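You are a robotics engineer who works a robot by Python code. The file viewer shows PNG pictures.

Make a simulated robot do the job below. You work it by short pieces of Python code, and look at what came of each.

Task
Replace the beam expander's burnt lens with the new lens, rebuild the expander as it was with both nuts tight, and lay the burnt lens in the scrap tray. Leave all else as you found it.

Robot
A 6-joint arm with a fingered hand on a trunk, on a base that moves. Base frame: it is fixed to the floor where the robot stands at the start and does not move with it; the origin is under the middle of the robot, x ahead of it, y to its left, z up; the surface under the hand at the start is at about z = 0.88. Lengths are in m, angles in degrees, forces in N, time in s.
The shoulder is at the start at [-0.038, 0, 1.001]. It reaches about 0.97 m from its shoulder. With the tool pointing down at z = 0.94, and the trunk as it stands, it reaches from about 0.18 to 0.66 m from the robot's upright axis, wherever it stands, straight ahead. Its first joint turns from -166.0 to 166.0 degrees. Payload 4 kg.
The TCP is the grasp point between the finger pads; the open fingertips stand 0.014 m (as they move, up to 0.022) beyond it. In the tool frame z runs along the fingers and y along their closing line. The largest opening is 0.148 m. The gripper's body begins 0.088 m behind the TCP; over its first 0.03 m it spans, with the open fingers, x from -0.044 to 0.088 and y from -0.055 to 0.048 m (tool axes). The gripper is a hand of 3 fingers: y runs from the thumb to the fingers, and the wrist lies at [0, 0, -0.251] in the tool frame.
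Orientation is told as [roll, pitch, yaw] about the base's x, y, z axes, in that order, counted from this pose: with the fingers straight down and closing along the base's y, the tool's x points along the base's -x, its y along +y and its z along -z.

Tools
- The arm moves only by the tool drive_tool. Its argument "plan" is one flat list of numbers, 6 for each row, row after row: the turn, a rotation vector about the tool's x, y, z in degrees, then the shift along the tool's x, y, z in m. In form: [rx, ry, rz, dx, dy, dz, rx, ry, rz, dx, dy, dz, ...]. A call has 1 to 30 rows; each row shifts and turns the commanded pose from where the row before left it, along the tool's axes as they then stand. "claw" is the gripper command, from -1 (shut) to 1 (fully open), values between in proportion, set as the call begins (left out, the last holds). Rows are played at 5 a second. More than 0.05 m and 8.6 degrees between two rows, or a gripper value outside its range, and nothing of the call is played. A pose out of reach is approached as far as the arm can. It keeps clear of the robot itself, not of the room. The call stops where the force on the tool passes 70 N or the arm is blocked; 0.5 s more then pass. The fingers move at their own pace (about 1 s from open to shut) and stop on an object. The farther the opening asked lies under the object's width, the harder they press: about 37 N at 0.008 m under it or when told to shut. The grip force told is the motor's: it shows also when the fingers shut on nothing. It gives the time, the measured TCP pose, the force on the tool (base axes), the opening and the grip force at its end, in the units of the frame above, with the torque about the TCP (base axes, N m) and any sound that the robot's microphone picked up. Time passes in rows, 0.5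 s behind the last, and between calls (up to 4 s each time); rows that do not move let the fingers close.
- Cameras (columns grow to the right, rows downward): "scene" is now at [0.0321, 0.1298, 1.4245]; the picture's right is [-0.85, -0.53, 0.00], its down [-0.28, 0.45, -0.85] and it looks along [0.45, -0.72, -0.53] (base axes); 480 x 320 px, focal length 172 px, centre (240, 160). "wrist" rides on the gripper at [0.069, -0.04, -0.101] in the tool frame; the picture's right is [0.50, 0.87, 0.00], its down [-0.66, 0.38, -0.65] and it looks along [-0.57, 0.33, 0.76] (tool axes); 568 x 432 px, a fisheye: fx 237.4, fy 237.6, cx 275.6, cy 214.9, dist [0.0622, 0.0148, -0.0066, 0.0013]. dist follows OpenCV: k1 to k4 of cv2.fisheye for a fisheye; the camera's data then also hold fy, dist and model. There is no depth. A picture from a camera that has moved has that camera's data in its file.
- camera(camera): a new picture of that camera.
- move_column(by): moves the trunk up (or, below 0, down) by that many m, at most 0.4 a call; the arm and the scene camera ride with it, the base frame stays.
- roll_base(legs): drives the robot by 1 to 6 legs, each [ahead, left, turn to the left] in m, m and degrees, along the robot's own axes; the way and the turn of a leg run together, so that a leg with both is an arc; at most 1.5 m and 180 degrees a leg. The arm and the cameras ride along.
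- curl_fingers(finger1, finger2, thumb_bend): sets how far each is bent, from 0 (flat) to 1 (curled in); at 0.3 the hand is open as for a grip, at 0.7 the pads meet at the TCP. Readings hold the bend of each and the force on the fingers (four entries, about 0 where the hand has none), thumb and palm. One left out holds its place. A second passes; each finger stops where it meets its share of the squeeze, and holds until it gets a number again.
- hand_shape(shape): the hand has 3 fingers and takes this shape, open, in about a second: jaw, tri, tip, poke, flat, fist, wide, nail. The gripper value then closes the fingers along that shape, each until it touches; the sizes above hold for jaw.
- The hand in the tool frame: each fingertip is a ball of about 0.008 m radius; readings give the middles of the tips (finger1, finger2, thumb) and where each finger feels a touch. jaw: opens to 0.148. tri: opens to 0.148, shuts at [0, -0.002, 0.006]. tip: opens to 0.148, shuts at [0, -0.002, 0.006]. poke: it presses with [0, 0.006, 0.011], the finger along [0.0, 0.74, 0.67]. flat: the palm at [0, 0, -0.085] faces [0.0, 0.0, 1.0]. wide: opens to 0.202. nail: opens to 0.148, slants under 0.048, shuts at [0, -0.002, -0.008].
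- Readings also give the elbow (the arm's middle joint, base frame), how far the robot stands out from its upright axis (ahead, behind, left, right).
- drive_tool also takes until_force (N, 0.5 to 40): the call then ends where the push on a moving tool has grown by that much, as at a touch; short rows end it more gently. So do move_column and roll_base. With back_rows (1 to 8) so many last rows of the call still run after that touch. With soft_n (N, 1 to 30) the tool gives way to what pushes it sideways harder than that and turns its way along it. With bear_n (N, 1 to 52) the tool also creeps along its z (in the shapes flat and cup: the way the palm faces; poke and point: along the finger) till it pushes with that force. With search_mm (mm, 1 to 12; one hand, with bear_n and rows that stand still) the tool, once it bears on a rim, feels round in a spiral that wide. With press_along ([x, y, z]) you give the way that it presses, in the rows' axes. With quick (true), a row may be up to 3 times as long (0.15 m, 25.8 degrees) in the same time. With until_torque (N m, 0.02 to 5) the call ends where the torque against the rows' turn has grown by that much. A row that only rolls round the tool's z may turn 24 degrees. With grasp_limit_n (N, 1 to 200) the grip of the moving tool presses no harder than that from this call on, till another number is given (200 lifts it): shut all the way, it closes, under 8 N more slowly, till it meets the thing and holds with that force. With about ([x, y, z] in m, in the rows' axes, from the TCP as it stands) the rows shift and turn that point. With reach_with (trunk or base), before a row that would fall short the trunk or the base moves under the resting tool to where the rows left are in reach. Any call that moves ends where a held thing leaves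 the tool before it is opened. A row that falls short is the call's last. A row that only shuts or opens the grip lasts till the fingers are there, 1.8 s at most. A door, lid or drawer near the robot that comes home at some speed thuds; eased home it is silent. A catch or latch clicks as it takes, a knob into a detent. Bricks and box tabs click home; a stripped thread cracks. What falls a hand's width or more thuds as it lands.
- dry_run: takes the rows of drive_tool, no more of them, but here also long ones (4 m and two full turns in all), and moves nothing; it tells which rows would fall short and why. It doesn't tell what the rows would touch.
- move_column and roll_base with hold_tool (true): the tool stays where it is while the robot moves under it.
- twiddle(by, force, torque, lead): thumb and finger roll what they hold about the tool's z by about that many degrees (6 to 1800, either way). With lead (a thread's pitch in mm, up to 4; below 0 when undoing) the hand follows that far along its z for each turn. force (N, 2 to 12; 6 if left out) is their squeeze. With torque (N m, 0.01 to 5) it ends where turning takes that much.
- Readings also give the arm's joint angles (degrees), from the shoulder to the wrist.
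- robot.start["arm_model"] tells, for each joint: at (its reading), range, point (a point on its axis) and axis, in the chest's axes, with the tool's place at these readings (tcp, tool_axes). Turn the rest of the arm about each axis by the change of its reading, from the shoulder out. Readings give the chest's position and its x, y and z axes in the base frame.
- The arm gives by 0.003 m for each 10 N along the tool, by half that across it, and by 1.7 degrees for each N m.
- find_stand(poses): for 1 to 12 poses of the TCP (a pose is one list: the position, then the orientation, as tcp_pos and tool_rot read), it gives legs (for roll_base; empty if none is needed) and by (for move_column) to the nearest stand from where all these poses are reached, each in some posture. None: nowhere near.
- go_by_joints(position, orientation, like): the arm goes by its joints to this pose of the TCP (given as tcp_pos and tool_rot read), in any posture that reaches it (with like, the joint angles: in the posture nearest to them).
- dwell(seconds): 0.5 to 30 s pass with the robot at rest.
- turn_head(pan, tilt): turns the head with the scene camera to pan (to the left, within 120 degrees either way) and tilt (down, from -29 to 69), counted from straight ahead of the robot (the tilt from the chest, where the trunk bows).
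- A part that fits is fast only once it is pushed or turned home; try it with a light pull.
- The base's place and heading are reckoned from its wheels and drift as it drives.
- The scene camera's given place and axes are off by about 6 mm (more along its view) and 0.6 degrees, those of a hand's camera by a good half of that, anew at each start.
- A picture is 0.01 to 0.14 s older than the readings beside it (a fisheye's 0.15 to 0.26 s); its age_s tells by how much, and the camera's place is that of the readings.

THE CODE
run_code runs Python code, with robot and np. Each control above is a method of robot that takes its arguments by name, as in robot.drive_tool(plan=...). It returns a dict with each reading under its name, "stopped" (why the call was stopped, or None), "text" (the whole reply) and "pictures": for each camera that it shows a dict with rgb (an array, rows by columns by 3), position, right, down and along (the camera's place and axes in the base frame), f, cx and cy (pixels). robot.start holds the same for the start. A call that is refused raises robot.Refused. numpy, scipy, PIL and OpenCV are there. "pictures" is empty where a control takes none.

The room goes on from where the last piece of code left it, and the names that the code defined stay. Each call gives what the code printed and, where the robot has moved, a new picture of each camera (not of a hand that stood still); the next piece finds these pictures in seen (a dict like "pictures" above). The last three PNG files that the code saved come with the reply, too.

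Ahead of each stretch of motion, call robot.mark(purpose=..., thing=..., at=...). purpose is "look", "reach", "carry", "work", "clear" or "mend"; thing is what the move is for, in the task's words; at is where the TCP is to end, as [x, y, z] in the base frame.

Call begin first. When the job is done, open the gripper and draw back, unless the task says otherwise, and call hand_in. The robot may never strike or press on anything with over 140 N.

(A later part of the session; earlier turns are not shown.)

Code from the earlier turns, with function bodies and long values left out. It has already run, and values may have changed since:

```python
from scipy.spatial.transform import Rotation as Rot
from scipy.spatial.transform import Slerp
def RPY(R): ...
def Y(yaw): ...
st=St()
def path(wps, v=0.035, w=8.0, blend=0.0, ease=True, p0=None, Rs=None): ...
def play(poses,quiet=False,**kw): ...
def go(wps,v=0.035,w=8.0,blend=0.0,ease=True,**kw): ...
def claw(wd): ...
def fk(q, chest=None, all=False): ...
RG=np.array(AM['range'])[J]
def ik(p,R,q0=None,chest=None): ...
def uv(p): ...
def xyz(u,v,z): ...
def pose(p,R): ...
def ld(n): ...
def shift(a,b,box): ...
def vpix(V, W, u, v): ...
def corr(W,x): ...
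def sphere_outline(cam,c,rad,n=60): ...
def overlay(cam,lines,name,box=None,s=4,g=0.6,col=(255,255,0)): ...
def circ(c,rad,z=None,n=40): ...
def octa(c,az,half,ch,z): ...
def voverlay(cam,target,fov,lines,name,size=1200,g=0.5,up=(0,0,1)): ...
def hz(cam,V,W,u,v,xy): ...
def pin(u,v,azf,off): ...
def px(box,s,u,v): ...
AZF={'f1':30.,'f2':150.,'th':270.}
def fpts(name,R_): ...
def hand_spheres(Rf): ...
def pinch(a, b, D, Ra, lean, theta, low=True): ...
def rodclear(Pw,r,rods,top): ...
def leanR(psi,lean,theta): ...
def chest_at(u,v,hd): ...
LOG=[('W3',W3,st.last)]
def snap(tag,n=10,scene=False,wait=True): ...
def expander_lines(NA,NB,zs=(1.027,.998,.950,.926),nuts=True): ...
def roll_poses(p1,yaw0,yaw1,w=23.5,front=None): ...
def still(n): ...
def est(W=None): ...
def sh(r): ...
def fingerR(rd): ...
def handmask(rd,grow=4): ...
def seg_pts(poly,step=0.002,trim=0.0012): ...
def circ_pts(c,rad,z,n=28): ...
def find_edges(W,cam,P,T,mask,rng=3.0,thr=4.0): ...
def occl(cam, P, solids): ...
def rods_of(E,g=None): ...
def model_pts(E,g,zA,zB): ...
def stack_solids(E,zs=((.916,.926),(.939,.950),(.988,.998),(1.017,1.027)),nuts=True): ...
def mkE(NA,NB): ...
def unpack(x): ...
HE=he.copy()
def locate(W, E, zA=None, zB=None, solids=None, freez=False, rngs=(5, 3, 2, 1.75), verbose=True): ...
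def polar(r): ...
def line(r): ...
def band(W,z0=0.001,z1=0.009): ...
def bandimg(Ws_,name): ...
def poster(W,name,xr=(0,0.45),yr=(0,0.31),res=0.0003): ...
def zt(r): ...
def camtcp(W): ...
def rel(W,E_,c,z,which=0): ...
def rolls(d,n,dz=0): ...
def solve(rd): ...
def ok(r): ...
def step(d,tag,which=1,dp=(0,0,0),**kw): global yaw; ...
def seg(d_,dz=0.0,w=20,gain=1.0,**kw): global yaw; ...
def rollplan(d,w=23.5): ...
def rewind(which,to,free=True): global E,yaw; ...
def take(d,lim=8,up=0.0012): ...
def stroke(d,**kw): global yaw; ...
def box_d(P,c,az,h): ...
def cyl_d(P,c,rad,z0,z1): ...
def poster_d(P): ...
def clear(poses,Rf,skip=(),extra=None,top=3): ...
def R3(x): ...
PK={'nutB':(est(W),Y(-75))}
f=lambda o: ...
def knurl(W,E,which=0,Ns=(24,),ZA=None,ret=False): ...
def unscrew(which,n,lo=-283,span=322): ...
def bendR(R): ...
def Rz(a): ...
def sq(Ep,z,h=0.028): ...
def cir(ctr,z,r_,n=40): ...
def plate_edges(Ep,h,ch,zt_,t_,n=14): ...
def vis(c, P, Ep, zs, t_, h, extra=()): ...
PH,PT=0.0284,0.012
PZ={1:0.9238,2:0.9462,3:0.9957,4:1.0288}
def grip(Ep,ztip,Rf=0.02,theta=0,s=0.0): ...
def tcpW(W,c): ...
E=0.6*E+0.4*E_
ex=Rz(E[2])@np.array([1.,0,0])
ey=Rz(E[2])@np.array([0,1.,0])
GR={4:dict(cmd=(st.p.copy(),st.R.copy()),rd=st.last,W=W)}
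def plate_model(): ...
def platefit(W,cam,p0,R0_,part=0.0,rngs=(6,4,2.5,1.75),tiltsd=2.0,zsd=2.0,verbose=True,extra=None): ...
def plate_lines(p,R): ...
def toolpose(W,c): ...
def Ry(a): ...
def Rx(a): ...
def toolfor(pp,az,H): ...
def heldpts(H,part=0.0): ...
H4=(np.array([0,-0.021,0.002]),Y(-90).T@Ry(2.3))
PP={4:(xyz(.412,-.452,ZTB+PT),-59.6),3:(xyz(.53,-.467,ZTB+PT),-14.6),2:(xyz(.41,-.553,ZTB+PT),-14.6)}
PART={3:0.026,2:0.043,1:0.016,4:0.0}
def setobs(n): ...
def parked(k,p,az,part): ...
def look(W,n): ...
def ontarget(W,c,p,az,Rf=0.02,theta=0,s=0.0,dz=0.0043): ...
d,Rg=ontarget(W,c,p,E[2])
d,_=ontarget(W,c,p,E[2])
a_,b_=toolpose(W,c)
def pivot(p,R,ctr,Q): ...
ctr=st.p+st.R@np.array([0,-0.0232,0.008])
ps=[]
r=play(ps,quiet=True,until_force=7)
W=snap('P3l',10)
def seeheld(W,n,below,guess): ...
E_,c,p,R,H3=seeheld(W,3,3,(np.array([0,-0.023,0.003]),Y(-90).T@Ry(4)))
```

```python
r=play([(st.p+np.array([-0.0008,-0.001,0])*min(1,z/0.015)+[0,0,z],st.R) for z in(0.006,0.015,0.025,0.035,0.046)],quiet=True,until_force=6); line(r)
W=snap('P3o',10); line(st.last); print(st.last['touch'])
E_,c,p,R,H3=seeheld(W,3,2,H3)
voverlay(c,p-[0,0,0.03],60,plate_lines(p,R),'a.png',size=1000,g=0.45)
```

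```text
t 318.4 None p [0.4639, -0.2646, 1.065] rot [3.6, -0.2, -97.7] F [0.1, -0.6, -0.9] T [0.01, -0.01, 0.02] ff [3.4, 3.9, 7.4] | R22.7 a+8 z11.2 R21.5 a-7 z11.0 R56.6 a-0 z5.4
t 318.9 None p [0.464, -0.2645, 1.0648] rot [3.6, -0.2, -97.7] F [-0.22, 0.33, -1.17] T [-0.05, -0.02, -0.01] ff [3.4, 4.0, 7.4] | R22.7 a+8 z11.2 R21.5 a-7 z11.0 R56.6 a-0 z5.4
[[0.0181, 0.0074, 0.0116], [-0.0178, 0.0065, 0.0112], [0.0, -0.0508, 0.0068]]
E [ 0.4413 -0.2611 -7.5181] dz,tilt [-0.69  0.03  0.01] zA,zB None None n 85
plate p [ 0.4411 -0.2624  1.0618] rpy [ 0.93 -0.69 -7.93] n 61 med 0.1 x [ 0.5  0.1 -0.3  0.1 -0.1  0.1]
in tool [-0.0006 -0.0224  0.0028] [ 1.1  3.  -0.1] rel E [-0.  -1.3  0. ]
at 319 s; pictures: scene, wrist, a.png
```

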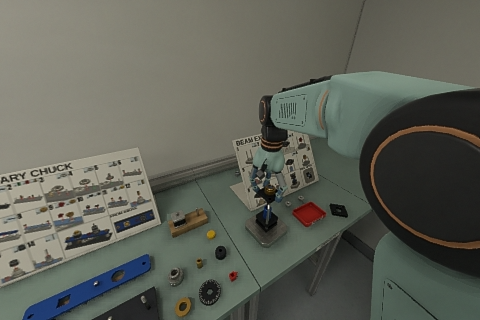

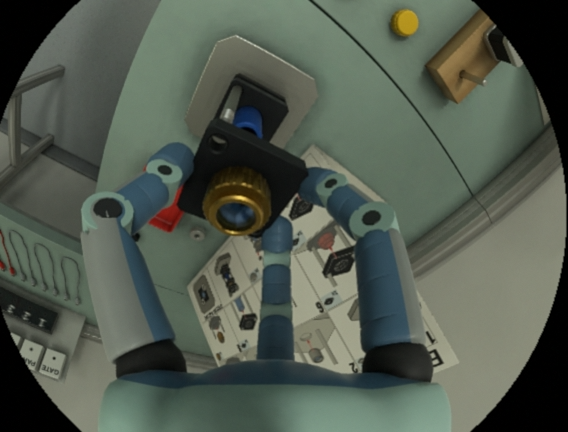

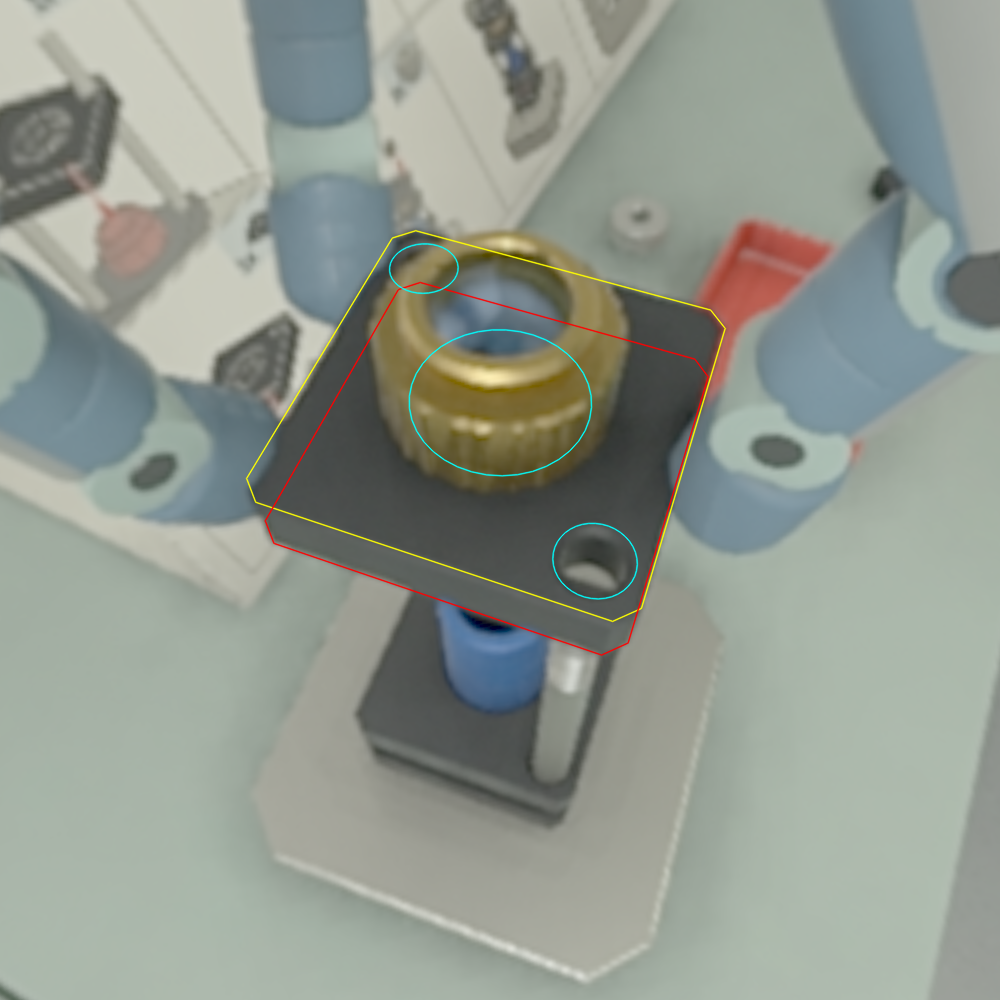

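```python
H3=(H3[0],Y(-90).T@Ry(4.0))
pt,Rt=toolfor(*PP[3],H3); print(pt,RPY(Rt))
mid=Slerp([0,1],Rot.from_matrix([st.R,Rt]))
wps=[(st.p+[-0.012,-0.09,0.004],mid(0.25).as_matrix()),(pt+[0,0,0.075],mid(0.95).as_matrix()),(pt+[0,0,0.014],Rt)]
ps=path(wps,v=0.028,w=7,blend=0.9); print(len(ps)); setobs(2); clear(ps,dict(f1=.022,f2=.022,th=.057),extra=heldpts(H3,.024),top=6)
robot.mark(purpose='carry',thing='third plate with the gold lens',at=list(pt))
r=play(ps,quiet=True); line(r)
r=play([(st.p+[0,0,-z],st.R) for z in(0.006,0.0095,0.012,0.0145,0.017,0.0195)],until_force=2.8,quiet=True); line(r)
W=snap('P3d',8); line(st.last); print(st.last['touch'])
```

```text
[ 0.41671278 -0.59053164  0.89738267] [   4.     0.  -104.6]
16
clearance: [('table', 10.0, 15, 'held'), ('rodB', 10.3, 0, 'held'), ('rodA', 13.2, 0, 'held'), ('poster', 25.6, 15, 'f2'), ('P4', 38.6, 15, 'th'), ('nuts', 51.3, 15, 'held')]
t 322.9 None p [0.4179, -0.589, 0.913] rot [4.3, 0.0, -104.6] F [0.5, 0.3, -1.1] T [0.02, -0.03, 0.03] ff [3.2, 4.0, 7.2] | R22.7 a+8 z11.2 R21.5 a-7 z11.0 R56.6 a-0 z5.4
t 324.6 stopped in row 6: the force on the tool changed by as much as was asked; the commanded pose now lies on the row's line, as far along as the tool got p [0.4177, -0.5901, 0.8991] rot [4.3, 0.0, -104.6] F [0.2, -0.7, 0.4] T [-0.05, -0.03, -0.04] ff [2.8, 3.8, 4.9] | R20.4 a+3 z10.3 R20.8 a-2 z10.7 R59.2 a-0 z5.7
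t 325.1 None p [0.4174, -0.59, 0.8993] rot [4.1, 0.1, -104.6] F [-0.53, 0.05, 0.51] T [0.0, 0.04, -0.01] ff [2.9, 4.0, 6.2] | R20.3 a+5 z10.7 R20.8 a-2 z10.7 R58.3 a-0 z6.6
[[0.017, 0.0063, 0.0096], [-0.0184, 0.0058, 0.0132], [-0.0006, -0.0526, 0.0058]]
at 325 s; pictures: scene, wrist
```

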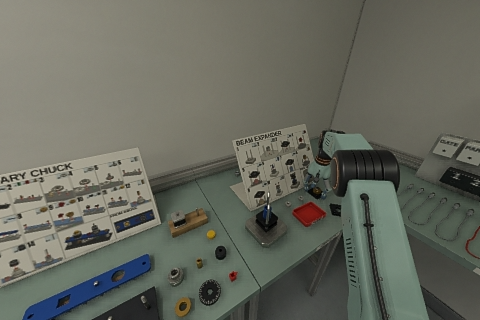

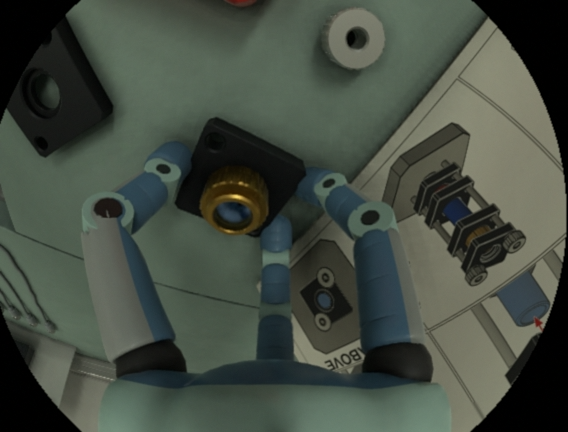

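```python
PK['P3']=dict(tcp=np.array(st.last['tcp_pos']),cam=camtcp(W),R=st.R.copy())
robot.mark(purpose='clear',thing='third plate with the gold lens',at=list(st.p+[0,0,0.05]))
r=robot.curl_fingers(finger1=bendR(0.027),finger2=bendR(0.027),thumb_bend=bendR(0.066)); st.last=r; line(r); print([l for l in r['text'].split('\n') if 'sound' in l or 'thud' in l])
W=snap('P3r',10); line(st.last)
cw=corr(W,HE); p,R=platefit(W,cw,PP[3][0],Rz(PP[3][1]),part=PART[3],tiltsd=0.3,zsd=3); a_,b_=toolpose(W,cw); print('in tool',np.round(b_.T@(p-a_),4),a_)
PK['P3'].update(p=p,Rp=R); parked('P3',p,Rot.from_matrix(R).as_euler('xyz',degrees=True)[2],0.024)
voverlay(cw,p,50,plate_lines(p,R),'a.png',size=700,g=0.4)
Wq=[l for l in LOG if l[0]=='P3h'][-1][1]; Eq,_,_,cq=look(Wq,3); A_,B_=rods_of(Eq)
L=[]
for R_ in(A_,B_):
    L+=[circ(R_,.004,1.034),(circ(R_,.003,1.038),(255,0,0)),(circ(R_,.004,1.0),(0,255,0))]
voverlay(cq,np.r_[Eq[:2],1.02],45,L,'b.png',size=1000,g=0.6)
Wq=[l for l in LOG if l[0]=='P3o'][-1][1]; Eq,_,_,cq=look(Wq,2); A_,B_=rods_of(Eq)
voverlay(cq,np.r_[Eq[:2],0.945],26,[octa(Eq[:2],Eq[2],PH,.003,.950),(octa(Eq[:2],Eq[2],PH,.003,.938),(255,0,0)),(octa(Eq[:2],Eq[2],PH,.003,.928),(0,255,0)),(octa(Eq[:2],Eq[2],PH,.003,.916),(0,255,255))],'c.png',size=1000,g=0.45)
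```

```text
t 326.4 None p [0.4176, -0.5901, 0.8992] rot [4.1, 0.1, -104.6] F [-0.24, 0.19, 0.24] T [0.01, 0.0, -0.04] ff [0.0, 0.1, 0.1] | R29.1 a+3 z7.3 R29.6 a+0 z7.5 R70.6 a-0 z6.2
[]
t 326.9 None p [0.4176, -0.5901, 0.8992] rot [4.1, 0.1, -104.6] F [-0.18, -0.2, 0.01] T [-0.02, -0.03, -0.02] ff [0.1, 0.1, 0.0] | R28.6 a-0 z5.6 R28.7 a+2 z6.3 R70.6 a-0 z6.2
plate p [ 0.3951 -0.5851  0.894 ] rpy [  0.26  -0.1  -15.01] n 86 med 0.17 x [-0.1  0.4  1.   0.2 -0.2 -0.4]
in tool [-0.0008 -0.0245  0.004 ] [ 0.41862957 -0.59042188  0.89982662]
E [ 0.4406 -0.2613 -7.5726] dz,tilt [-0.22  0.01 -0.  ] zA,zB None None n 66
E [ 0.4413 -0.2611 -7.5181] dz,tilt [-0.69  0.03  0.01] zA,zB None None n 85
at 327 s; pictures: scene, wrist, a.png, b.png, c.png
```

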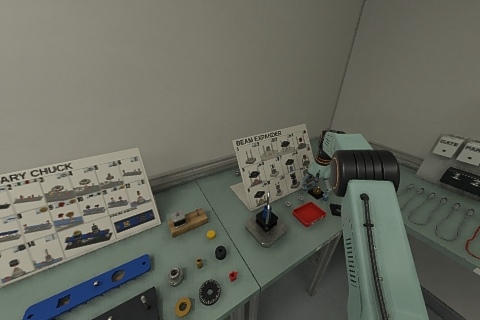

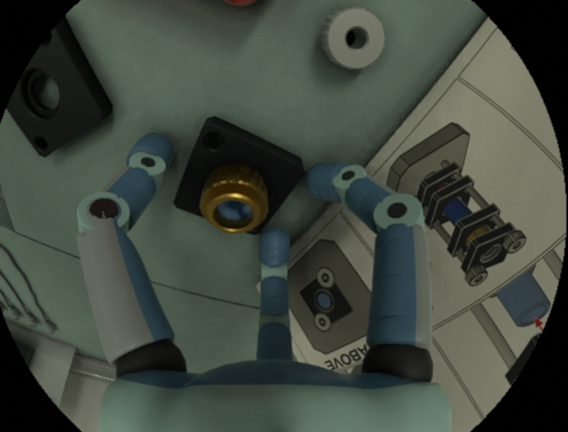

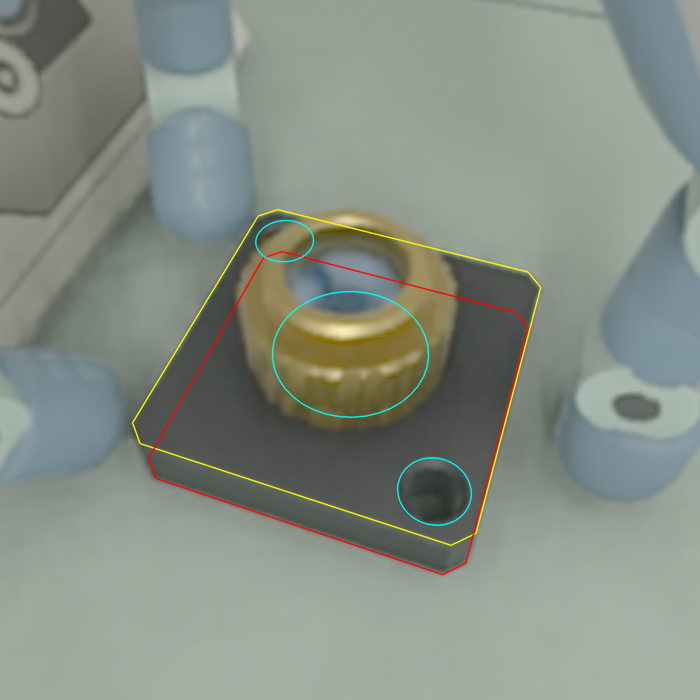

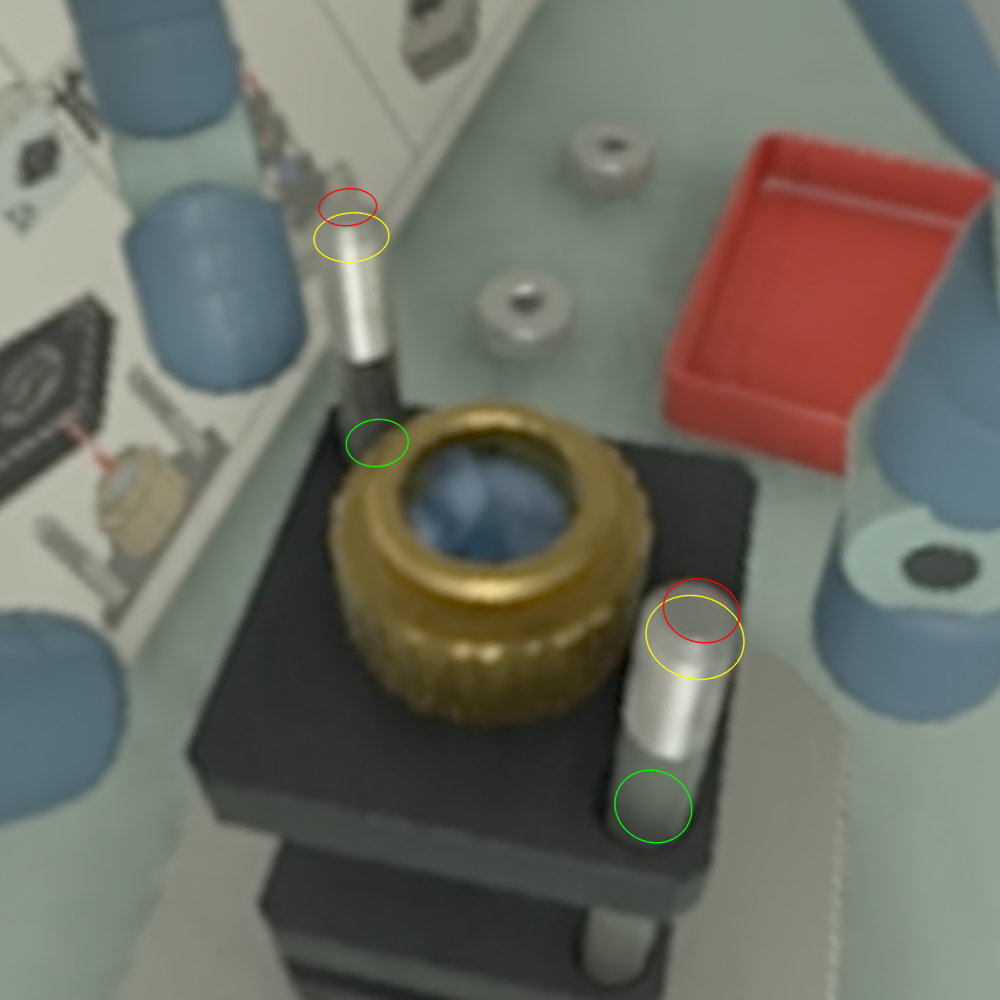

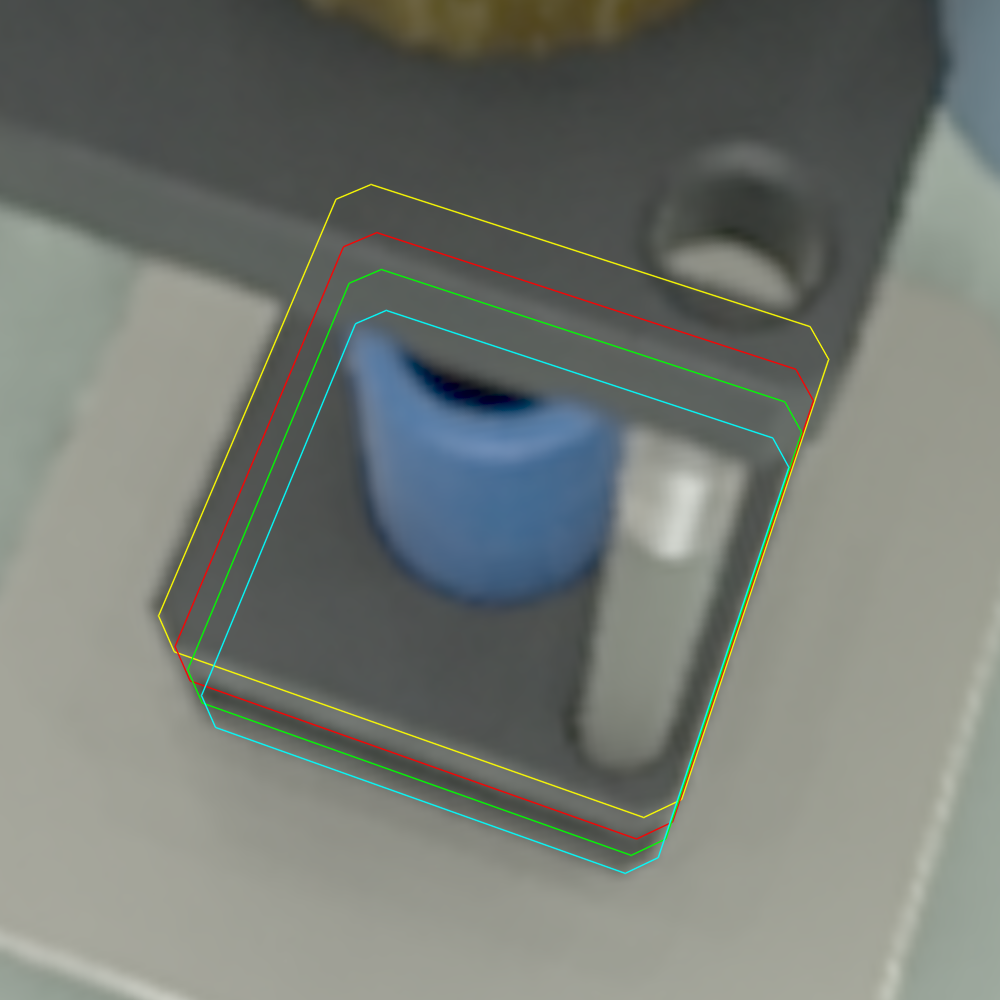

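```python
PZ[2]=0.952; PZ[1]=0.9295; PART[2]=0.040
def gripg(Ep,ztip,Rf,theta,s,pitch=0.0):
    R=Rz(Ep[2])@Ry(-pitch)@leanR(-90,90,theta)
    c=np.r_[Ep[0],Ep[1],ztip]+Rz(Ep[2])@np.array([0,s,0])
    return c-R@np.array([0,0.5*Rf-PH-0.0065,0.006]),R
A0_,B0_=rods_of(np.array([0,0,0.]))
HS={}
def hs(Rf,Rt):
    k=(round(Rf,4),round(Rt,4))
    if k not in HS: HS[k]=hand_spheres(dict(f1=Rf,f2=Rf,th=Rt))
    return HS[k]
def evalg(n,Rf,theta,s,pitch):
    p,R=gripg([0,0,0],PZ[n]-0.004,Rf,theta,s,pitch); best=(1,'')
    Rt=2*PH+0.013-0.5*Rf
    for a,b in((Rf,Rt),(Rf+0.009,Rt+0.008)):
        P0,r0,tg=hs(a,b); P=P0@R.T+p; up=P0[:,2]<-0.012
        for nm,d in(('A',cyl_d(P,A0_,.004,.9,1.037)),('B',cyl_d(P,B0_,.004,.9,1.037)),('part',cyl_d(P,[0,0],.0125 if n==2 else .017,.9,PZ[n]+PART[n])),('base',box_d(P,[0,0,.892],0,[.06,.06,.0115]))):
            d=(d-r0)[up]; j=d.argmin()
            if d[j]<best[0]: best=(d[j],nm+':'+tg[up][j]+' z%.0f'%(P0[up][j,2]*1e3))
    return best
for n,ths in((2,(0,3,5,8,11)),(1,(12,15,18,21,24))):
    for th in ths:
        out=[]
        for Rf in(.011,.014,.017,.020):
            for s in np.arange(-.012,.0161,.002):
                if abs(s)+0.866*Rf>0.0235: continue
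                for pitch in(0,2,-2):
                    e=evalg(n,Rf,th,s,pitch); out.append((round(e[0]*1e3,1),Rf,round(s,3),pitch,e[1]))
        out.sort(reverse=True); print(n,th,[tuple(float(x) if not isinstance(x,str) else x for x in o) for o in out[:3]],'| p0',[tuple(float(x) if not isinstance(x,str) else x for x in o) for o in out if o[3]==0][:2])
```

```text
2 0 [(2.9, 0.02, -0.006, 2.0, 'B:palm z-88'), (2.8, 0.017, -0.006, 2.0, 'B:palm z-88'), (2.8, 0.014, 0.002, 2.0, 'B:palm z-88')] | p0 [(2.1, 0.02, -0.006, 0.0, 'B:palm z-88'), (2.1, 0.014, -0.008, 0.0, 'B:palm z-88')]
2 3 [(3.5, 0.014, -0.006, 2.0, 'A:body z-91'), (3.5, 0.014, -0.008, 2.0, 'B:palm z-88'), (3.5, 0.014, -0.01, 2.0, 'B:palm z-88')] | p0 [(3.0, 0.014, -0.002, 0.0, 'B:palm z-88'), (3.0, 0.011, -0.002, 0.0, 'B:palm z-88')]
2 5 [(3.8, 0.011, -0.012, 2.0, 'A:body z-91'), (3.3, 0.017, -0.006, 0.0, 'B:palm z-88'), (3.3, 0.014, -0.006, 0.0, 'B:palm z-88')] | p0 [(3.3, 0.017, -0.006, 0.0, 'B:palm z-88'), (3.3, 0.014, -0.006, 0.0, 'B:palm z-88')]
2 8 [(3.7, 0.011, -0.01, 0.0, 'A:body z-91'), (3.6, 0.011, -0.012, 0.0, 'B:palm z-88'), (3.5, 0.011, -0.01, -2.0, 'B:palm z-88')] | p0 [(3.7, 0.011, -0.01, 0.0, 'A:body z-91'), (3.6, 0.011, -0.012, 0.0, 'B:palm z-88')]
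2 11 [(2.8, 0.011, -0.012, -2.0, 'A:th z-75'), (2.0, 0.011, -0.012, 0.0, 'A:body z-91'), (1.0, 0.011, -0.01, -2.0, 'A:th z-75')] | p0 [(2.0, 0.011, -0.012, 0.0, 'A:body z-91'), (0.2, 0.011, -0.01, 0.0, 'A:th z-75')]
1 12 [(-2.5, 0.014, -0.01, -2.0, 'B:palm z-91'), (-2.7, 0.014, -0.008, -2.0, 'A:th z-75'), (-2.8, 0.011, -0.01, -2.0, 'B:palm z-91')] | p0 [(-3.5, 0.014, -0.008, 0.0, 'B:palm z-91'), (-3.6, 0.011, -0.008, 0.0, 'B:palm z-91')]
1 15 [(-3.7, 0.011, -0.012, -2.0, 'B:palm z-91'), (-4.0, 0.011, -0.01, -2.0, 'A:th z-75'), (-4.5, 0.011, -0.012, 2.0, 'A:th z-81')] | p0 [(-4.9, 0.011, -0.012, 0.0, 'B:palm z-91'), (-5.4, 0.011, 0.012, 0.0, 'A:th z-61')]
1 18 [(-1.4, 0.011, 0.012, 2.0, 'A:th z-61'), (-2.4, 0.011, 0.012, 0.0, 'A:th z-61'), (-2.7, 0.014, 0.01, 2.0, 'A:th z-68')] | p0 [(-2.4, 0.011, 0.012, 0.0, 'A:th z-61'), (-3.6, 0.014, 0.01, 0.0, 'A:th z-61')]
1 21 [(1.5, 0.011, 0.012, 2.0, 'A:th z-61'), (0.6, 0.011, 0.012, 0.0, 'A:th z-55'), (-0.0, 0.014, 0.01, 2.0, 'A:body z-91')] | p0 [(0.6, 0.011, 0.012, 0.0, 'A:th z-55'), (-0.7, 0.014, 0.01, 0.0, 'A:th z-61')]
1 24 [(2.7, 0.014, 0.01, 2.0, 'A:th z-24'), (2.2, 0.011, 0.012, 2.0, 'A:th z-13'), (2.0, 0.011, 0.01, 2.0, 'A:th z-24')] | p0 [(1.7, 0.014, 0.01, 0.0, 'A:th z-24'), (1.4, 0.011, 0.012, 0.0, 'A:th z-24')]
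at 327 s; pictures: none, as the robot has not moved
```

```python
def evalg2(n,Rf,theta,s,pitch,mirror,dz=0.006):
    p,R=gripg([0,0,0],PZ[n]-dz,Rf,theta,s,pitch); best=(1,'')
    Rt=2*PH+0.013-0.5*Rf; A,B=(A0_,B0_) if not mirror else (A0_*[1,-1],B0_*[1,-1])
    for a,b in((Rf,Rt),(Rf+0.009,Rt+0.008)):
        P0,r0,tg=hs(a,b); up=P0[:,2]<-0.008; P=P0[up]@R.T+p
        for nm,d in(('A',cyl_d(P,A,.004,.9,1.037)),('B',cyl_d(P,B,.004,.9,1.037)),('part',cyl_d(P,[0,0],.0125 if n==2 else .017,.9,PZ[n]+PART[n])),('base',box_d(P,[0,0,.892],0,[.06,.06,.0115]))):
            d=d-r0[up]; j=d.argmin()
            if d[j]<best[0]: best=(d[j],nm+':'+tg[up][j]+' z%.0f'%(P0[up][j,2]*1e3))
    return best
for mirror in(0,1):
    for th in(-40,-35,-30,-25,-20,22,26,30,35,40):
        out=[]
        for Rf in(.009,.011):
            for s in np.arange(-.016,.0161,.002):
                if abs(s)+0.866*Rf*np.cos(np.radians(th))>0.0235: continue
                for pitch in(0,3,-3):
                    e=evalg2(1,Rf,th,s,pitch,mirror); out.append((round(float(e[0])*1e3,1),Rf,round(float(s),3),pitch,str(e[1])))
        out.sort(reverse=True); print(mirror,th,out[:1],[o for o in out if o[3]==0][:2])
print('two-finger')
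for pair in(('f1','f2'),('f1','th'),('f2','th')):
  for low in(True,False):
    out=[]
    for lean in(90,180,270,0):
      for th in(25,35,45,55):
        for Ra in(.03,.04,.05):
          for s in(-.006,0,.006):
            for Rc in(.012,.03,.06,.08):
              try: Rm,m,Rb=pinch(*pair,0.0698,Ra,lean,th,low)
              except Exception: continue
              c3=[k for k in AZF if k not in pair][0]
              h=np.array([np.cos(np.radians(lean)),np.sin(np.radians(lean)),0])
              p=np.array([0,0,PZ[1]-.006])+h*s-Rm@m
              P0,r0,tg=hand_spheres({pair[0]:Ra,pair[1]:Rb,c3:Rc}) if (pair,Ra,Rc) not in HS else HS[(pair,Ra,Rc)]; HS[(pair,Ra,Rc)]=(P0,r0,tg)
              up=(P0[:,2]<-0.008)|(tg==c3); P=P0[up]@Rm.T+p
              D=np.minimum.reduce([cyl_d(P,A0_,.004,.9,1.037),cyl_d(P,B0_,.004,.9,1.037),cyl_d(P,[0,0],.017,.9,PZ[1]+.016),box_d(P,[0,0,.892],0,[.06,.06,.0115]),P[:,2]-.881,np.where(tg[up]==c3,box_d(P,[0,0,PZ[1]-.006],0,[PH,PH,.006]),1)])-r0[up]
              j=D.argmin(); out.append((round(float(D[j])*1e3,1),lean,th,Ra,s,Rc,str(tg[up][j])))
    out.sort(reverse=True); print(pair,low,out[:4])
```

```text
0 -40 [(9.0, 0.009, -0.01, 0, 'B:f1 z-12')] [(9.0, 0.009, -0.01, 0, 'B:f1 z-12'), (8.5, 0.009, -0.008, 0, 'B:f2 z-12')]
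0 -35 [(7.2, 0.009, -0.016, 0, 'B:f1 z-12')] [(7.2, 0.009, -0.016, 0, 'B:f1 z-12'), (5.7, 0.009, -0.014, 0, 'B:body z-91')]
0 -30 [(-0.2, 0.009, -0.016, -3, 'B:body z-91')] [(-0.9, 0.009, -0.016, 0, 'B:body z-91'), (-2.5, 0.009, -0.014, 0, 'B:body z-91')]
0 -25 [(-2.3, 0.009, 0.006, 3, 'B:palm z-88')] [(-2.6, 0.011, 0.008, 0, 'B:wrist z-140'), (-2.6, 0.011, -0.002, 0, 'B:palm z-88')]
0 -20 [(-2.2, 0.009, -0.002, 3, 'B:palm z-88')] [(-2.5, 0.009, 0.0, 0, 'B:palm z-88'), (-2.6, 0.011, 0.0, 0, 'B:wrist z-140')]
0 22 [(2.4, 0.011, 0.014, 3, 'A:th z-8')] [(1.6, 0.011, 0.014, 0, 'A:th z-13'), (1.5, 0.009, 0.016, 0, 'A:th z-13')]
0 26 [(2.5, 0.011, 0.01, 3, 'A:th z-24')] [(1.7, 0.011, 0.014, 0, 'A:th z-13'), (1.6, 0.009, 0.016, 0, 'A:th z-8')]
0 30 [(2.5, 0.011, 0.01, 3, 'A:th z-13')] [(1.7, 0.011, 0.014, 0, 'A:th z-8'), (1.7, 0.009, 0.016, 0, 'A:th z-8')]
0 35 [(2.4, 0.011, 0.008, 3, 'A:th z-18')] [(1.9, 0.009, 0.016, 0, 'A:th z-8'), (1.8, 0.011, 0.014, 0, 'A:th z-8')]
0 40 [(2.8, 0.011, 0.016, 3, 'A:th z-8')] [(2.3, 0.011, 0.016, 0, 'A:th z-8'), (2.1, 0.009, 0.016, 0, 'A:th z-8')]
1 -40 [(2.3, 0.011, -0.016, 0, 'A:th z-8')] [(2.3, 0.011, -0.016, 0, 'A:th z-8'), (2.1, 0.009, -0.016, 0, 'A:th z-8')]
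1 -35 [(1.9, 0.009, -0.016, 0, 'A:th z-8')] [(1.9, 0.009, -0.016, 0, 'A:th z-8'), (1.8, 0.011, -0.014, 0, 'A:th z-8')]
1 -30 [(1.7, 0.011, -0.014, 0, 'A:th z-8')] [(1.7, 0.011, -0.014, 0, 'A:th z-8'), (1.7, 0.009, -0.016, 0, 'A:th z-8')]
1 -25 [(2.2, 0.011, -0.008, 3, 'A:th z-61')] [(1.6, 0.011, -0.014, 0, 'A:th z-13'), (1.6, 0.009, -0.016, 0, 'A:th z-8')]
1 -20 [(2.2, 0.009, -0.016, 3, 'A:th z-8')] [(1.4, 0.011, -0.014, 0, 'A:th z-24'), (1.4, 0.009, -0.016, 0, 'A:th z-13')]
1 22 [(-2.3, 0.009, 0.016, 3, 'B:palm z-91')] [(-2.9, 0.011, 0.008, 0, 'B:palm z-91'), (-2.9, 0.011, -0.002, 0, 'B:palm z-88')]
1 26 [(-2.6, 0.009, 0.014, 3, 'B:palm z-91')] [(-2.7, 0.009, -0.01, 0, 'B:wrist z-140'), (-2.9, 0.011, -0.01, 0, 'B:wrist z-140')]
1 30 [(0.1, 0.009, 0.016, -3, 'B:body z-91')] [(-1.5, 0.009, 0.016, 0, 'B:body z-91'), (-2.6, 0.009, -0.016, 0, 'B:palm z-88')]
1 35 [(8.3, 0.009, 0.016, -3, 'B:f2 z-12')] [(7.2, 0.009, 0.016, 0, 'B:f2 z-12'), (5.8, 0.011, 0.014, 0, 'B:body z-91')]
1 40 [(9.0, 0.009, 0.01, 0, 'B:f2 z-12')] [(9.0, 0.009, 0.01, 0, 'B:f2 z-12'), (8.5, 0.009, 0.008, 0, 'B:f1 z-12')]
two-finger
('f1', 'f2') True [(6.4, 180, 55, 0.04, 0.006, 0.08, 'th'), (6.4, 0, 55, 0.04, 0.006, 0.08, 'th'), (6.3, 180, 55, 0.04, 0.006, 0.06, 'th'), (6.3, 0, 55, 0.04, 0.006, 0.06, 'th')]
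('f1', 'f2') False [(1.6, 270, 25, 0.03, 0.006, 0.06, 'th'), (1.6, 180, 25, 0.05, 0.006, 0.06, 'th'), (1.6, 90, 25, 0.03, 0.006, 0.06, 'th'), (1.6, 0, 25, 0.05, 0.006, 0.06, 'th')]
('f1', 'th') True [(6.4, 270, 55, 0.04, 0.006, 0.08, 'f2'), (6.4, 90, 55, 0.04, 0.006, 0.08, 'f2'), (6.3, 270, 55, 0.04, 0.006, 0.06, 'f2'), (6.3, 90, 55, 0.04, 0.006, 0.06, 'f2')]
('f1', 'th') False [(1.6, 270, 25, 0.05, 0.006, 0.06, 'f2'), (1.6, 180, 25, 0.03, 0.006, 0.06, 'f2'), (1.6, 90, 25, 0.05, 0.006, 0.06, 'f2'), (1.6, 0, 25, 0.03, 0.006, 0.06, 'f2')]
('f2', 'th') True [(6.4, 180, 55, 0.04, 0.006, 0.08, 'f1'), (6.4, 0, 55, 0.04, 0.006, 0.08, 'f1'), (6.3, 180, 55, 0.04, 0.006, 0.06, 'f1'), (6.3, 0, 55, 0.04, 0.006, 0.06, 'f1')]
('f2', 'th') False [(1.6, 270, 25, 0.03, 0.006, 0.06, 'f1'), (1.6, 180, 25, 0.05, 0.006, 0.06, 'f1'), (1.6, 90, 25, 0.03, 0.006, 0.06, 'f1'), (1.6, 0, 25, 0.05, 0.006, 0.06, 'f1')]
at 327 s; pictures: none, as the robot has not moved
```

```python
for Rf in(.014,.017,.02):
    for th in(0,3):
        print(Rf,th,[(s,pitch,round(evalg(2,Rf,th,s,pitch)[0]*1e3,1),str(evalg(2,Rf,th,s,pitch)[1])) for s in(0,-.002,-.004) for pitch in(0,2)])
for th in(-35,-38,-40):
    for s in(-.008,-.010,-.012,-.014):
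        print(th,s,evalg2(1,.008,th,s,0,0),end=' | ')
    print()
p,R=gripg(E,PZ[1]-.006,.008,-38,-.012)
q=None
for dz in(0,.06,.13):
    q,e=ik(p+[0,0,dz],R,q); print(np.round(p+[0,0,dz],3),np.round(RPY(R),1),np.round(q,0),round(e,2))
print(RG)
for az in(-58.75+45,-58.75-45,-58.75-135):
    Ep=np.r_[PK['P4']['p'][:2],az]; p,R=gripg(Ep,0.893+.006,.008,-38,-.012); q1,e=ik(p,R,q); print(az,np.round(p,3),np.round(q1,0),round(e,2))
```

```text
0.014 0 [(0, 0, np.float64(2.0), 'B:palm z-88'), (0, 2, np.float64(2.7), 'B:palm z-88'), (-0.002, 0, np.float64(2.0), 'B:palm z-88'), (-0.002, 2, np.float64(2.6), 'B:palm z-88'), (-0.004, 0, np.float64(2.0), 'B:palm z-88'), (-0.004, 2, np.float64(2.7), 'B:palm z-88')]
0.014 3 [(0, 0, np.float64(1.1), 'A:th z-75'), (0, 2, np.float64(0.8), 'A:th z-81'), (-0.002, 0, np.float64(3.0), 'B:palm z-88'), (-0.002, 2, np.float64(2.8), 'A:th z-81'), (-0.004, 0, np.float64(2.8), 'B:palm z-88'), (-0.004, 2, np.float64(3.4), 'A:body z-91')]
0.017 0 [(0, 0, np.float64(2.0), 'B:palm z-88'), (0, 2, np.float64(2.7), 'B:palm z-88'), (-0.002, 0, np.float64(2.0), 'B:palm z-88'), (-0.002, 2, np.float64(2.7), 'B:palm z-88'), (-0.004, 0, np.float64(2.0), 'B:palm z-88'), (-0.004, 2, np.float64(2.7), 'B:palm z-88')]
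0.017 3 [(0, 0, np.float64(1.1), 'A:th z-74'), (0, 2, np.float64(0.6), 'A:th z-81'), (-0.002, 0, np.float64(2.9), 'B:palm z-88'), (-0.002, 2, np.float64(2.6), 'A:th z-81'), (-0.004, 0, np.float64(2.8), 'B:palm z-88'), (-0.004, 2, np.float64(3.3), 'A:body z-91')]
0.02 0 [(0, 0, np.float64(2.0), 'B:palm z-88'), (0, 2, np.float64(2.7), 'B:palm z-88'), (-0.002, 0, np.float64(2.0), 'B:palm z-88'), (-0.002, 2, np.float64(2.7), 'B:palm z-88'), (-0.004, 0, np.float64(2.0), 'B:palm z-88'), (-0.004, 2, np.float64(2.7), 'B:palm z-88')]
0.02 3 [(0, 0, np.float64(0.9), 'A:th z-81'), (0, 2, np.float64(0.6), 'A:th z-81'), (-0.002, 0, np.float64(2.8), 'A:th z-81'), (-0.002, 2, np.float64(2.6), 'A:th z-81'), (-0.004, 0, np.float64(2.9), 'B:palm z-88'), (-0.004, 2, np.float64(3.2), 'A:body z-91')]
-35 -0.008 (np.float64(0.000355618454734306), 'B:body z-91') | -35 -0.01 (np.float64(0.002126613644885371), 'B:body z-91') | -35 -0.012 (np.float64(0.00397656733202087), 'B:body z-91') | -35 -0.014 (np.float64(0.005871479486281588), 'B:body z-91') | 
-38 -0.008 (np.float64(0.005366075183262805), 'B:body z-91') | -38 -0.01 (np.float64(0.007282494354012782), 'B:body z-91') | -38 -0.012 (np.float64(0.008155796499808857), 'B:f1 z-12') | -38 -0.014 (np.float64(0.007294480737166379), 'B:f1 z-12') | 
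-40 -0.008 (np.float64(0.00822237804618493), 'B:f2 z-12') | -40 -0.01 (np.float64(0.00873772337674979), 'B:f1 z-12') | -40 -0.012 (np.float64(0.00778728971343098), 'B:f1 z-12') | -40 -0.014 (np.float64(0.0069908135565701635), 'B:f1 z-12') | 
[ 0.471 -0.28   0.928] [  0.   38.  -97.6] [ 33.  26.   0.  88.  34.  86. -53.] 0.0
[ 0.471 -0.28   0.988] [  0.   38.  -97.6] [ 34.  22.   0.  84.  33.  93. -49.] 0.0
[ 0.471 -0.28   1.058] [  0.   38.  -97.6] [ 35.  19.   0.  77.  34. 102. -44.] 0.0
[[-164.  164.]
 [ -84.  118.]
 [   2.  147.]
 [-164.  164.]
 [-115.  115.]
 [-172.  172.]]
-13.75 [ 0.309 -0.567  0.904] [ 60.  62.   0.  30.  29. 115. -59.] 4.83
-103.75 [ 0.26  -0.57   0.904] [ 72.  27.   0. 102.  63.  55. -24.] 0.0
-193.75 [ 0.257 -0.521  0.904] [  43.   11.    0.  121.  -57.   23. -172.] 0.0
at 327 s; pictures: none, as the robot has not moved
```

```python
pg,Rg=gripg(E,PZ[2]-0.0043,0.017,0,-0.003,2.0)
back=st.R@np.array([0,1.,0]); back[2]=0
mid=Slerp([0,1],Rot.from_matrix([st.R,Rg]))
wps=[(st.p+back*0.001+[0,0,0.035],st.R),(st.p+[0.0,0.04,0.10],mid(0.15).as_matrix()),(pg+[-0.015,-0.085,0.125],mid(0.8).as_matrix()),(pg+[0,0,0.122],Rg),(pg+[0,0,0.07],Rg),(pg+[0,0,0.024],Rg)]
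ps=path(wps,v=0.03,w=7,blend=0.7); print(len(ps)); setobs(2)
clear(ps[1:],dict(f1=.029,f2=.029,th=.070),top=6)
robot.mark(purpose='reach',thing='second plate with the blue spacer',at=list(pg))
r=play(ps)
W=snap('P2h',10); line(st.last)
E_,a,b,c=look(W,2)
p,R=platefit(W,c,np.r_[E_[:2],PZ[2]],Rz(E_[2]),part=PART[2],tiltsd=0.3,rngs=(3,2,1.75))
A_,B_=rods_of(E_)
voverlay(c,p+[0,0,0.02],70,plate_lines(p,R)+[(circ(A_,.003,1.037),(0,255,0)),(circ(B_,.003,1.037),(0,255,0))],'a.png',size=1000,g=0.45)
print(np.round((gripg(np.r_[p[:2],E_[2]],p[2]-0.0043,0.017,0,-0.003,2.0)[0]-tcpW(W,c))*1e3,1))
```

```text
19
clearance: [('rodB', 9.3, 15, 'f2'), ('rodA', 10.4, 17, 'th'), ('stack', 15.7, 17, 'th'), ('part', 20.6, 17, 'th'), ('P3', 25.4, 0, 'f2'), ('table', 38.1, 0, 'th')]
time=331.0 | stopped=None | tcp_pos=[0.4669, -0.2646, 0.9769] | tool_rot=[2.0, 0.3, -97.7] | force=[0.2, 0.0, 0.8] | torque=[-0.02, -0.02, 0.04] | width=0.0723 | gripper_force=0.1 | bend=[0.59, 0.59, 0.41] | finger forces=[0.0, 0.0, 0.0, 0.0, 0.1, 0.0] | fingertips=[[0.0248, 0.0143, 0.0056], [-0.0253, 0.0136, 0.0063], [-0.0002, -0.0706, 0.0062]] | joint angles=[17.9, 4.2, 0.0, 102.3, 5.2, 61.1, -27.2]
   >> ["joints allow a turn about the tool's z of: [200.0, -140.0]"]
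   cmd-meas mm [ 0.8 -1.8  1.7] deg [-0.3   0.04  0.11]
t 331.5 None p [0.4668, -0.2647, 0.9773] rot [2.1, 0.2, -97.8] F [0.04, 0.38, -0.14] T [0.02, -0.01, 0.03] ff [0.0, 0.1, 0.1] | R28.6 a-0 z5.6 R28.7 a+2 z6.3 R70.6 a-0 z6.2
E [ 0.4415 -0.2621 -7.4808] dz,tilt [-0.63  0.02  0.01] zA,zB None None n 73
plate p [ 0.4415 -0.262   0.9521] rpy [ 0.18  0.07 -7.92] n 84 med 0.26 x [ 0.   0.2  0.1  0.2  0.  -0.4]
[  0.1  -2.8 -23.2]
at 332 s; pictures: scene, wrist, a.png
```

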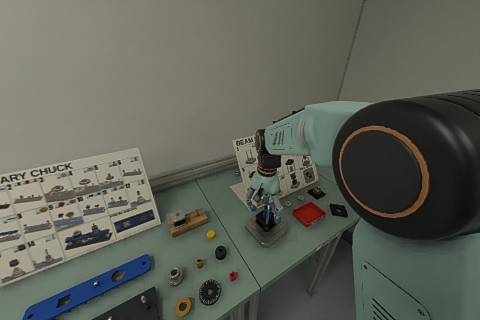

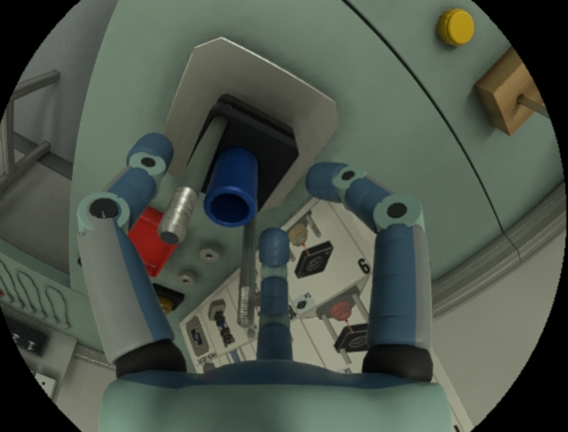

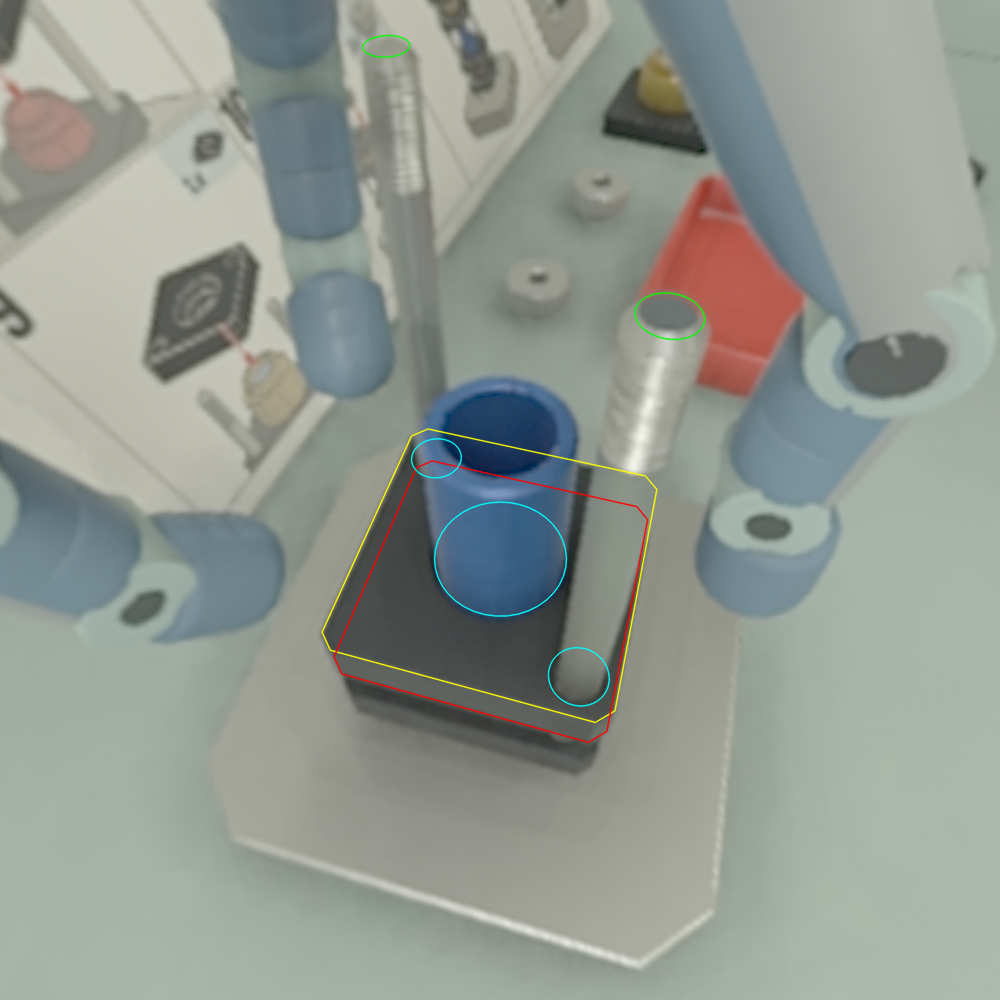

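```python
d=gripg(np.r_[p[:2],E_[2]],p[2]-0.0043,0.017,0,-0.003,2.0)[0]-tcpW(W,c)
d[:2]*=0.85
r=play([(st.p+d*[a,a,b],st.R) for a,b in((.6,.25),(1,.55),(1,.8),(1,.93),(1,1))],quiet=True,until_force=3); line(r); print(r['finger forces'])
W=snap('P2g',10); line(st.last); E_,a,b,c=look(W,2)
p,R=platefit(W,c,np.r_[E_[:2],PZ[2]],Rz(E_[2]),part=PART[2],tiltsd=0.3,rngs=(3,2,1.75)); a_,b_=toolpose(W,c); print('in tool',np.round(b_.T@(p-a_),4))
d=gripg(np.r_[p[:2],E_[2]],p[2]-0.0043,0.017,0,-0.003,2.0)[0]-tcpW(W,c); print('left over (E frame)',np.round(Rz(E[2]).T@d*1e3,1))
print('rod tops in tool',[np.round(b_.T@(np.r_[x,1.037]-a_),4) for x in rods_of(E_)])
```

```text
t 333.1 None p [0.4663, -0.2684, 0.9559] rot [2.1, 0.2, -97.8] F [-0.9, 0.2, 0.3] T [0.01, 0.01, -0.02] ff [0.0, 0.1, 0.0] | R28.6 a-0 z5.6 R28.7 a+2 z6.3 R70.6 a-0 z6.2
[0.0, 0.1, 0.0, 0.0, 0.0, 0.0]
t 333.6 None p [0.4663, -0.2683, 0.9559] rot [2.1, 0.2, -97.8] F [-0.23, 0.07, -0.17] T [-0.03, -0.02, -0.01] ff [0.1, 0.0, 0.0] | R28.6 a-0 z5.6 R28.7 a+2 z6.3 R70.6 a-0 z6.2
E [ 0.443  -0.2619 -7.3969] dz,tilt [-0.97  0.03  0.01] zA,zB None None n 65
plate p [ 0.4429 -0.2617  0.9519] rpy [ 0.26  0.05 -7.82] n 79 med 0.31 x [-0.   0.2 -0.1  0.3  0.  -0.4]
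in tool [ 0.0028 -0.0256  0.0024]
left over (E frame) [ 0.7 -0.  -0.7]
rod tops in tool [array([ 0.0236, -0.0435, -0.0833]), array([-0.0179, -0.0017, -0.082 ])]
at 334 s; pictures: scene, wrist
```

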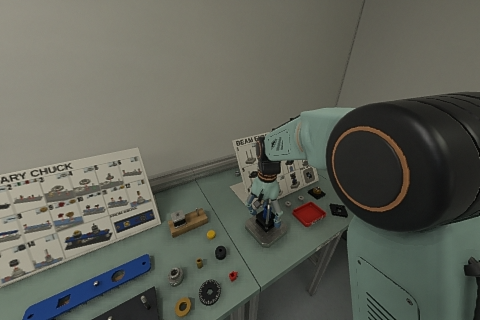

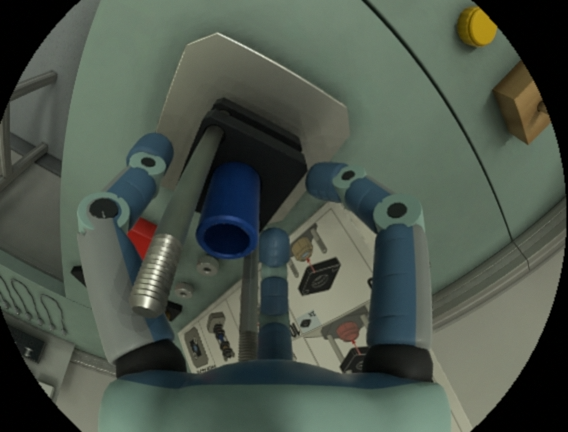

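```python
r=robot.curl_fingers(finger1=bendR(0.0105),finger2=bendR(0.0105),thumb_bend=bendR(0.058)); st.last=r; line(r); print(r['bend'],r.get('touch'))
W=snap('P2c',10); line(st.last); print(st.last['touch'],st.last['finger forces'])
E_,c,p,R,H2=seeheld(W,2,2,(np.array([0.0028,-0.0256,0.0024]),Y(-90).T@Ry(3)))
```

```text
t 334.8 None p [0.4661, -0.2683, 0.9559] rot [2.1, 0.2, -97.8] F [-0.79, 0.2, 0.07] T [0.01, 0.0, 0.01] ff [2.7, 2.2, 5.6] | R18.5 a+5 z9.2 R19.4 a-3 z9.0 R59.6 a+1 z4.5
[0.63, 0.63, 0.45] [[0.0153, 0.0044, 0.009], [-0.0145, 0.0037, 0.0079], [-0.0007, -0.0542, 0.0064]]
t 335.3 None p [0.4671, -0.2676, 0.956] rot [2.0, 0.3, -97.7] F [-0.75, 0.16, 1.02] T [0.03, 0.08, -0.02] ff [3.0, 2.7, 6.1] | R18.5 a+5 z9.2 R19.4 a-3 z9.0 R58.6 a-1 z6.9
[[0.0156, 0.0041, 0.0095], [-0.016, 0.0038, 0.0082], [-0.0007, -0.0532, 0.0065]] [3.0, 2.7, 0.0, 0.0, 6.1, 0.0]
E [ 0.4408 -0.2618 -7.5194] dz,tilt [-0.9   0.02  0.01] zA,zB None None n 65
plate p [ 0.4413 -0.2611  0.9527] rpy [ 1.98  1.63 -8.24] n 52 med 0.07 x [ 0.7  0.5  0.2  1.9  0.4 -0.6]
in tool [ 0.0034 -0.025   0.0022] [ 1.8  3.6 -0.5] rel E [0.4 0.8 0. ]
at 335 s; pictures: scene, wrist
```

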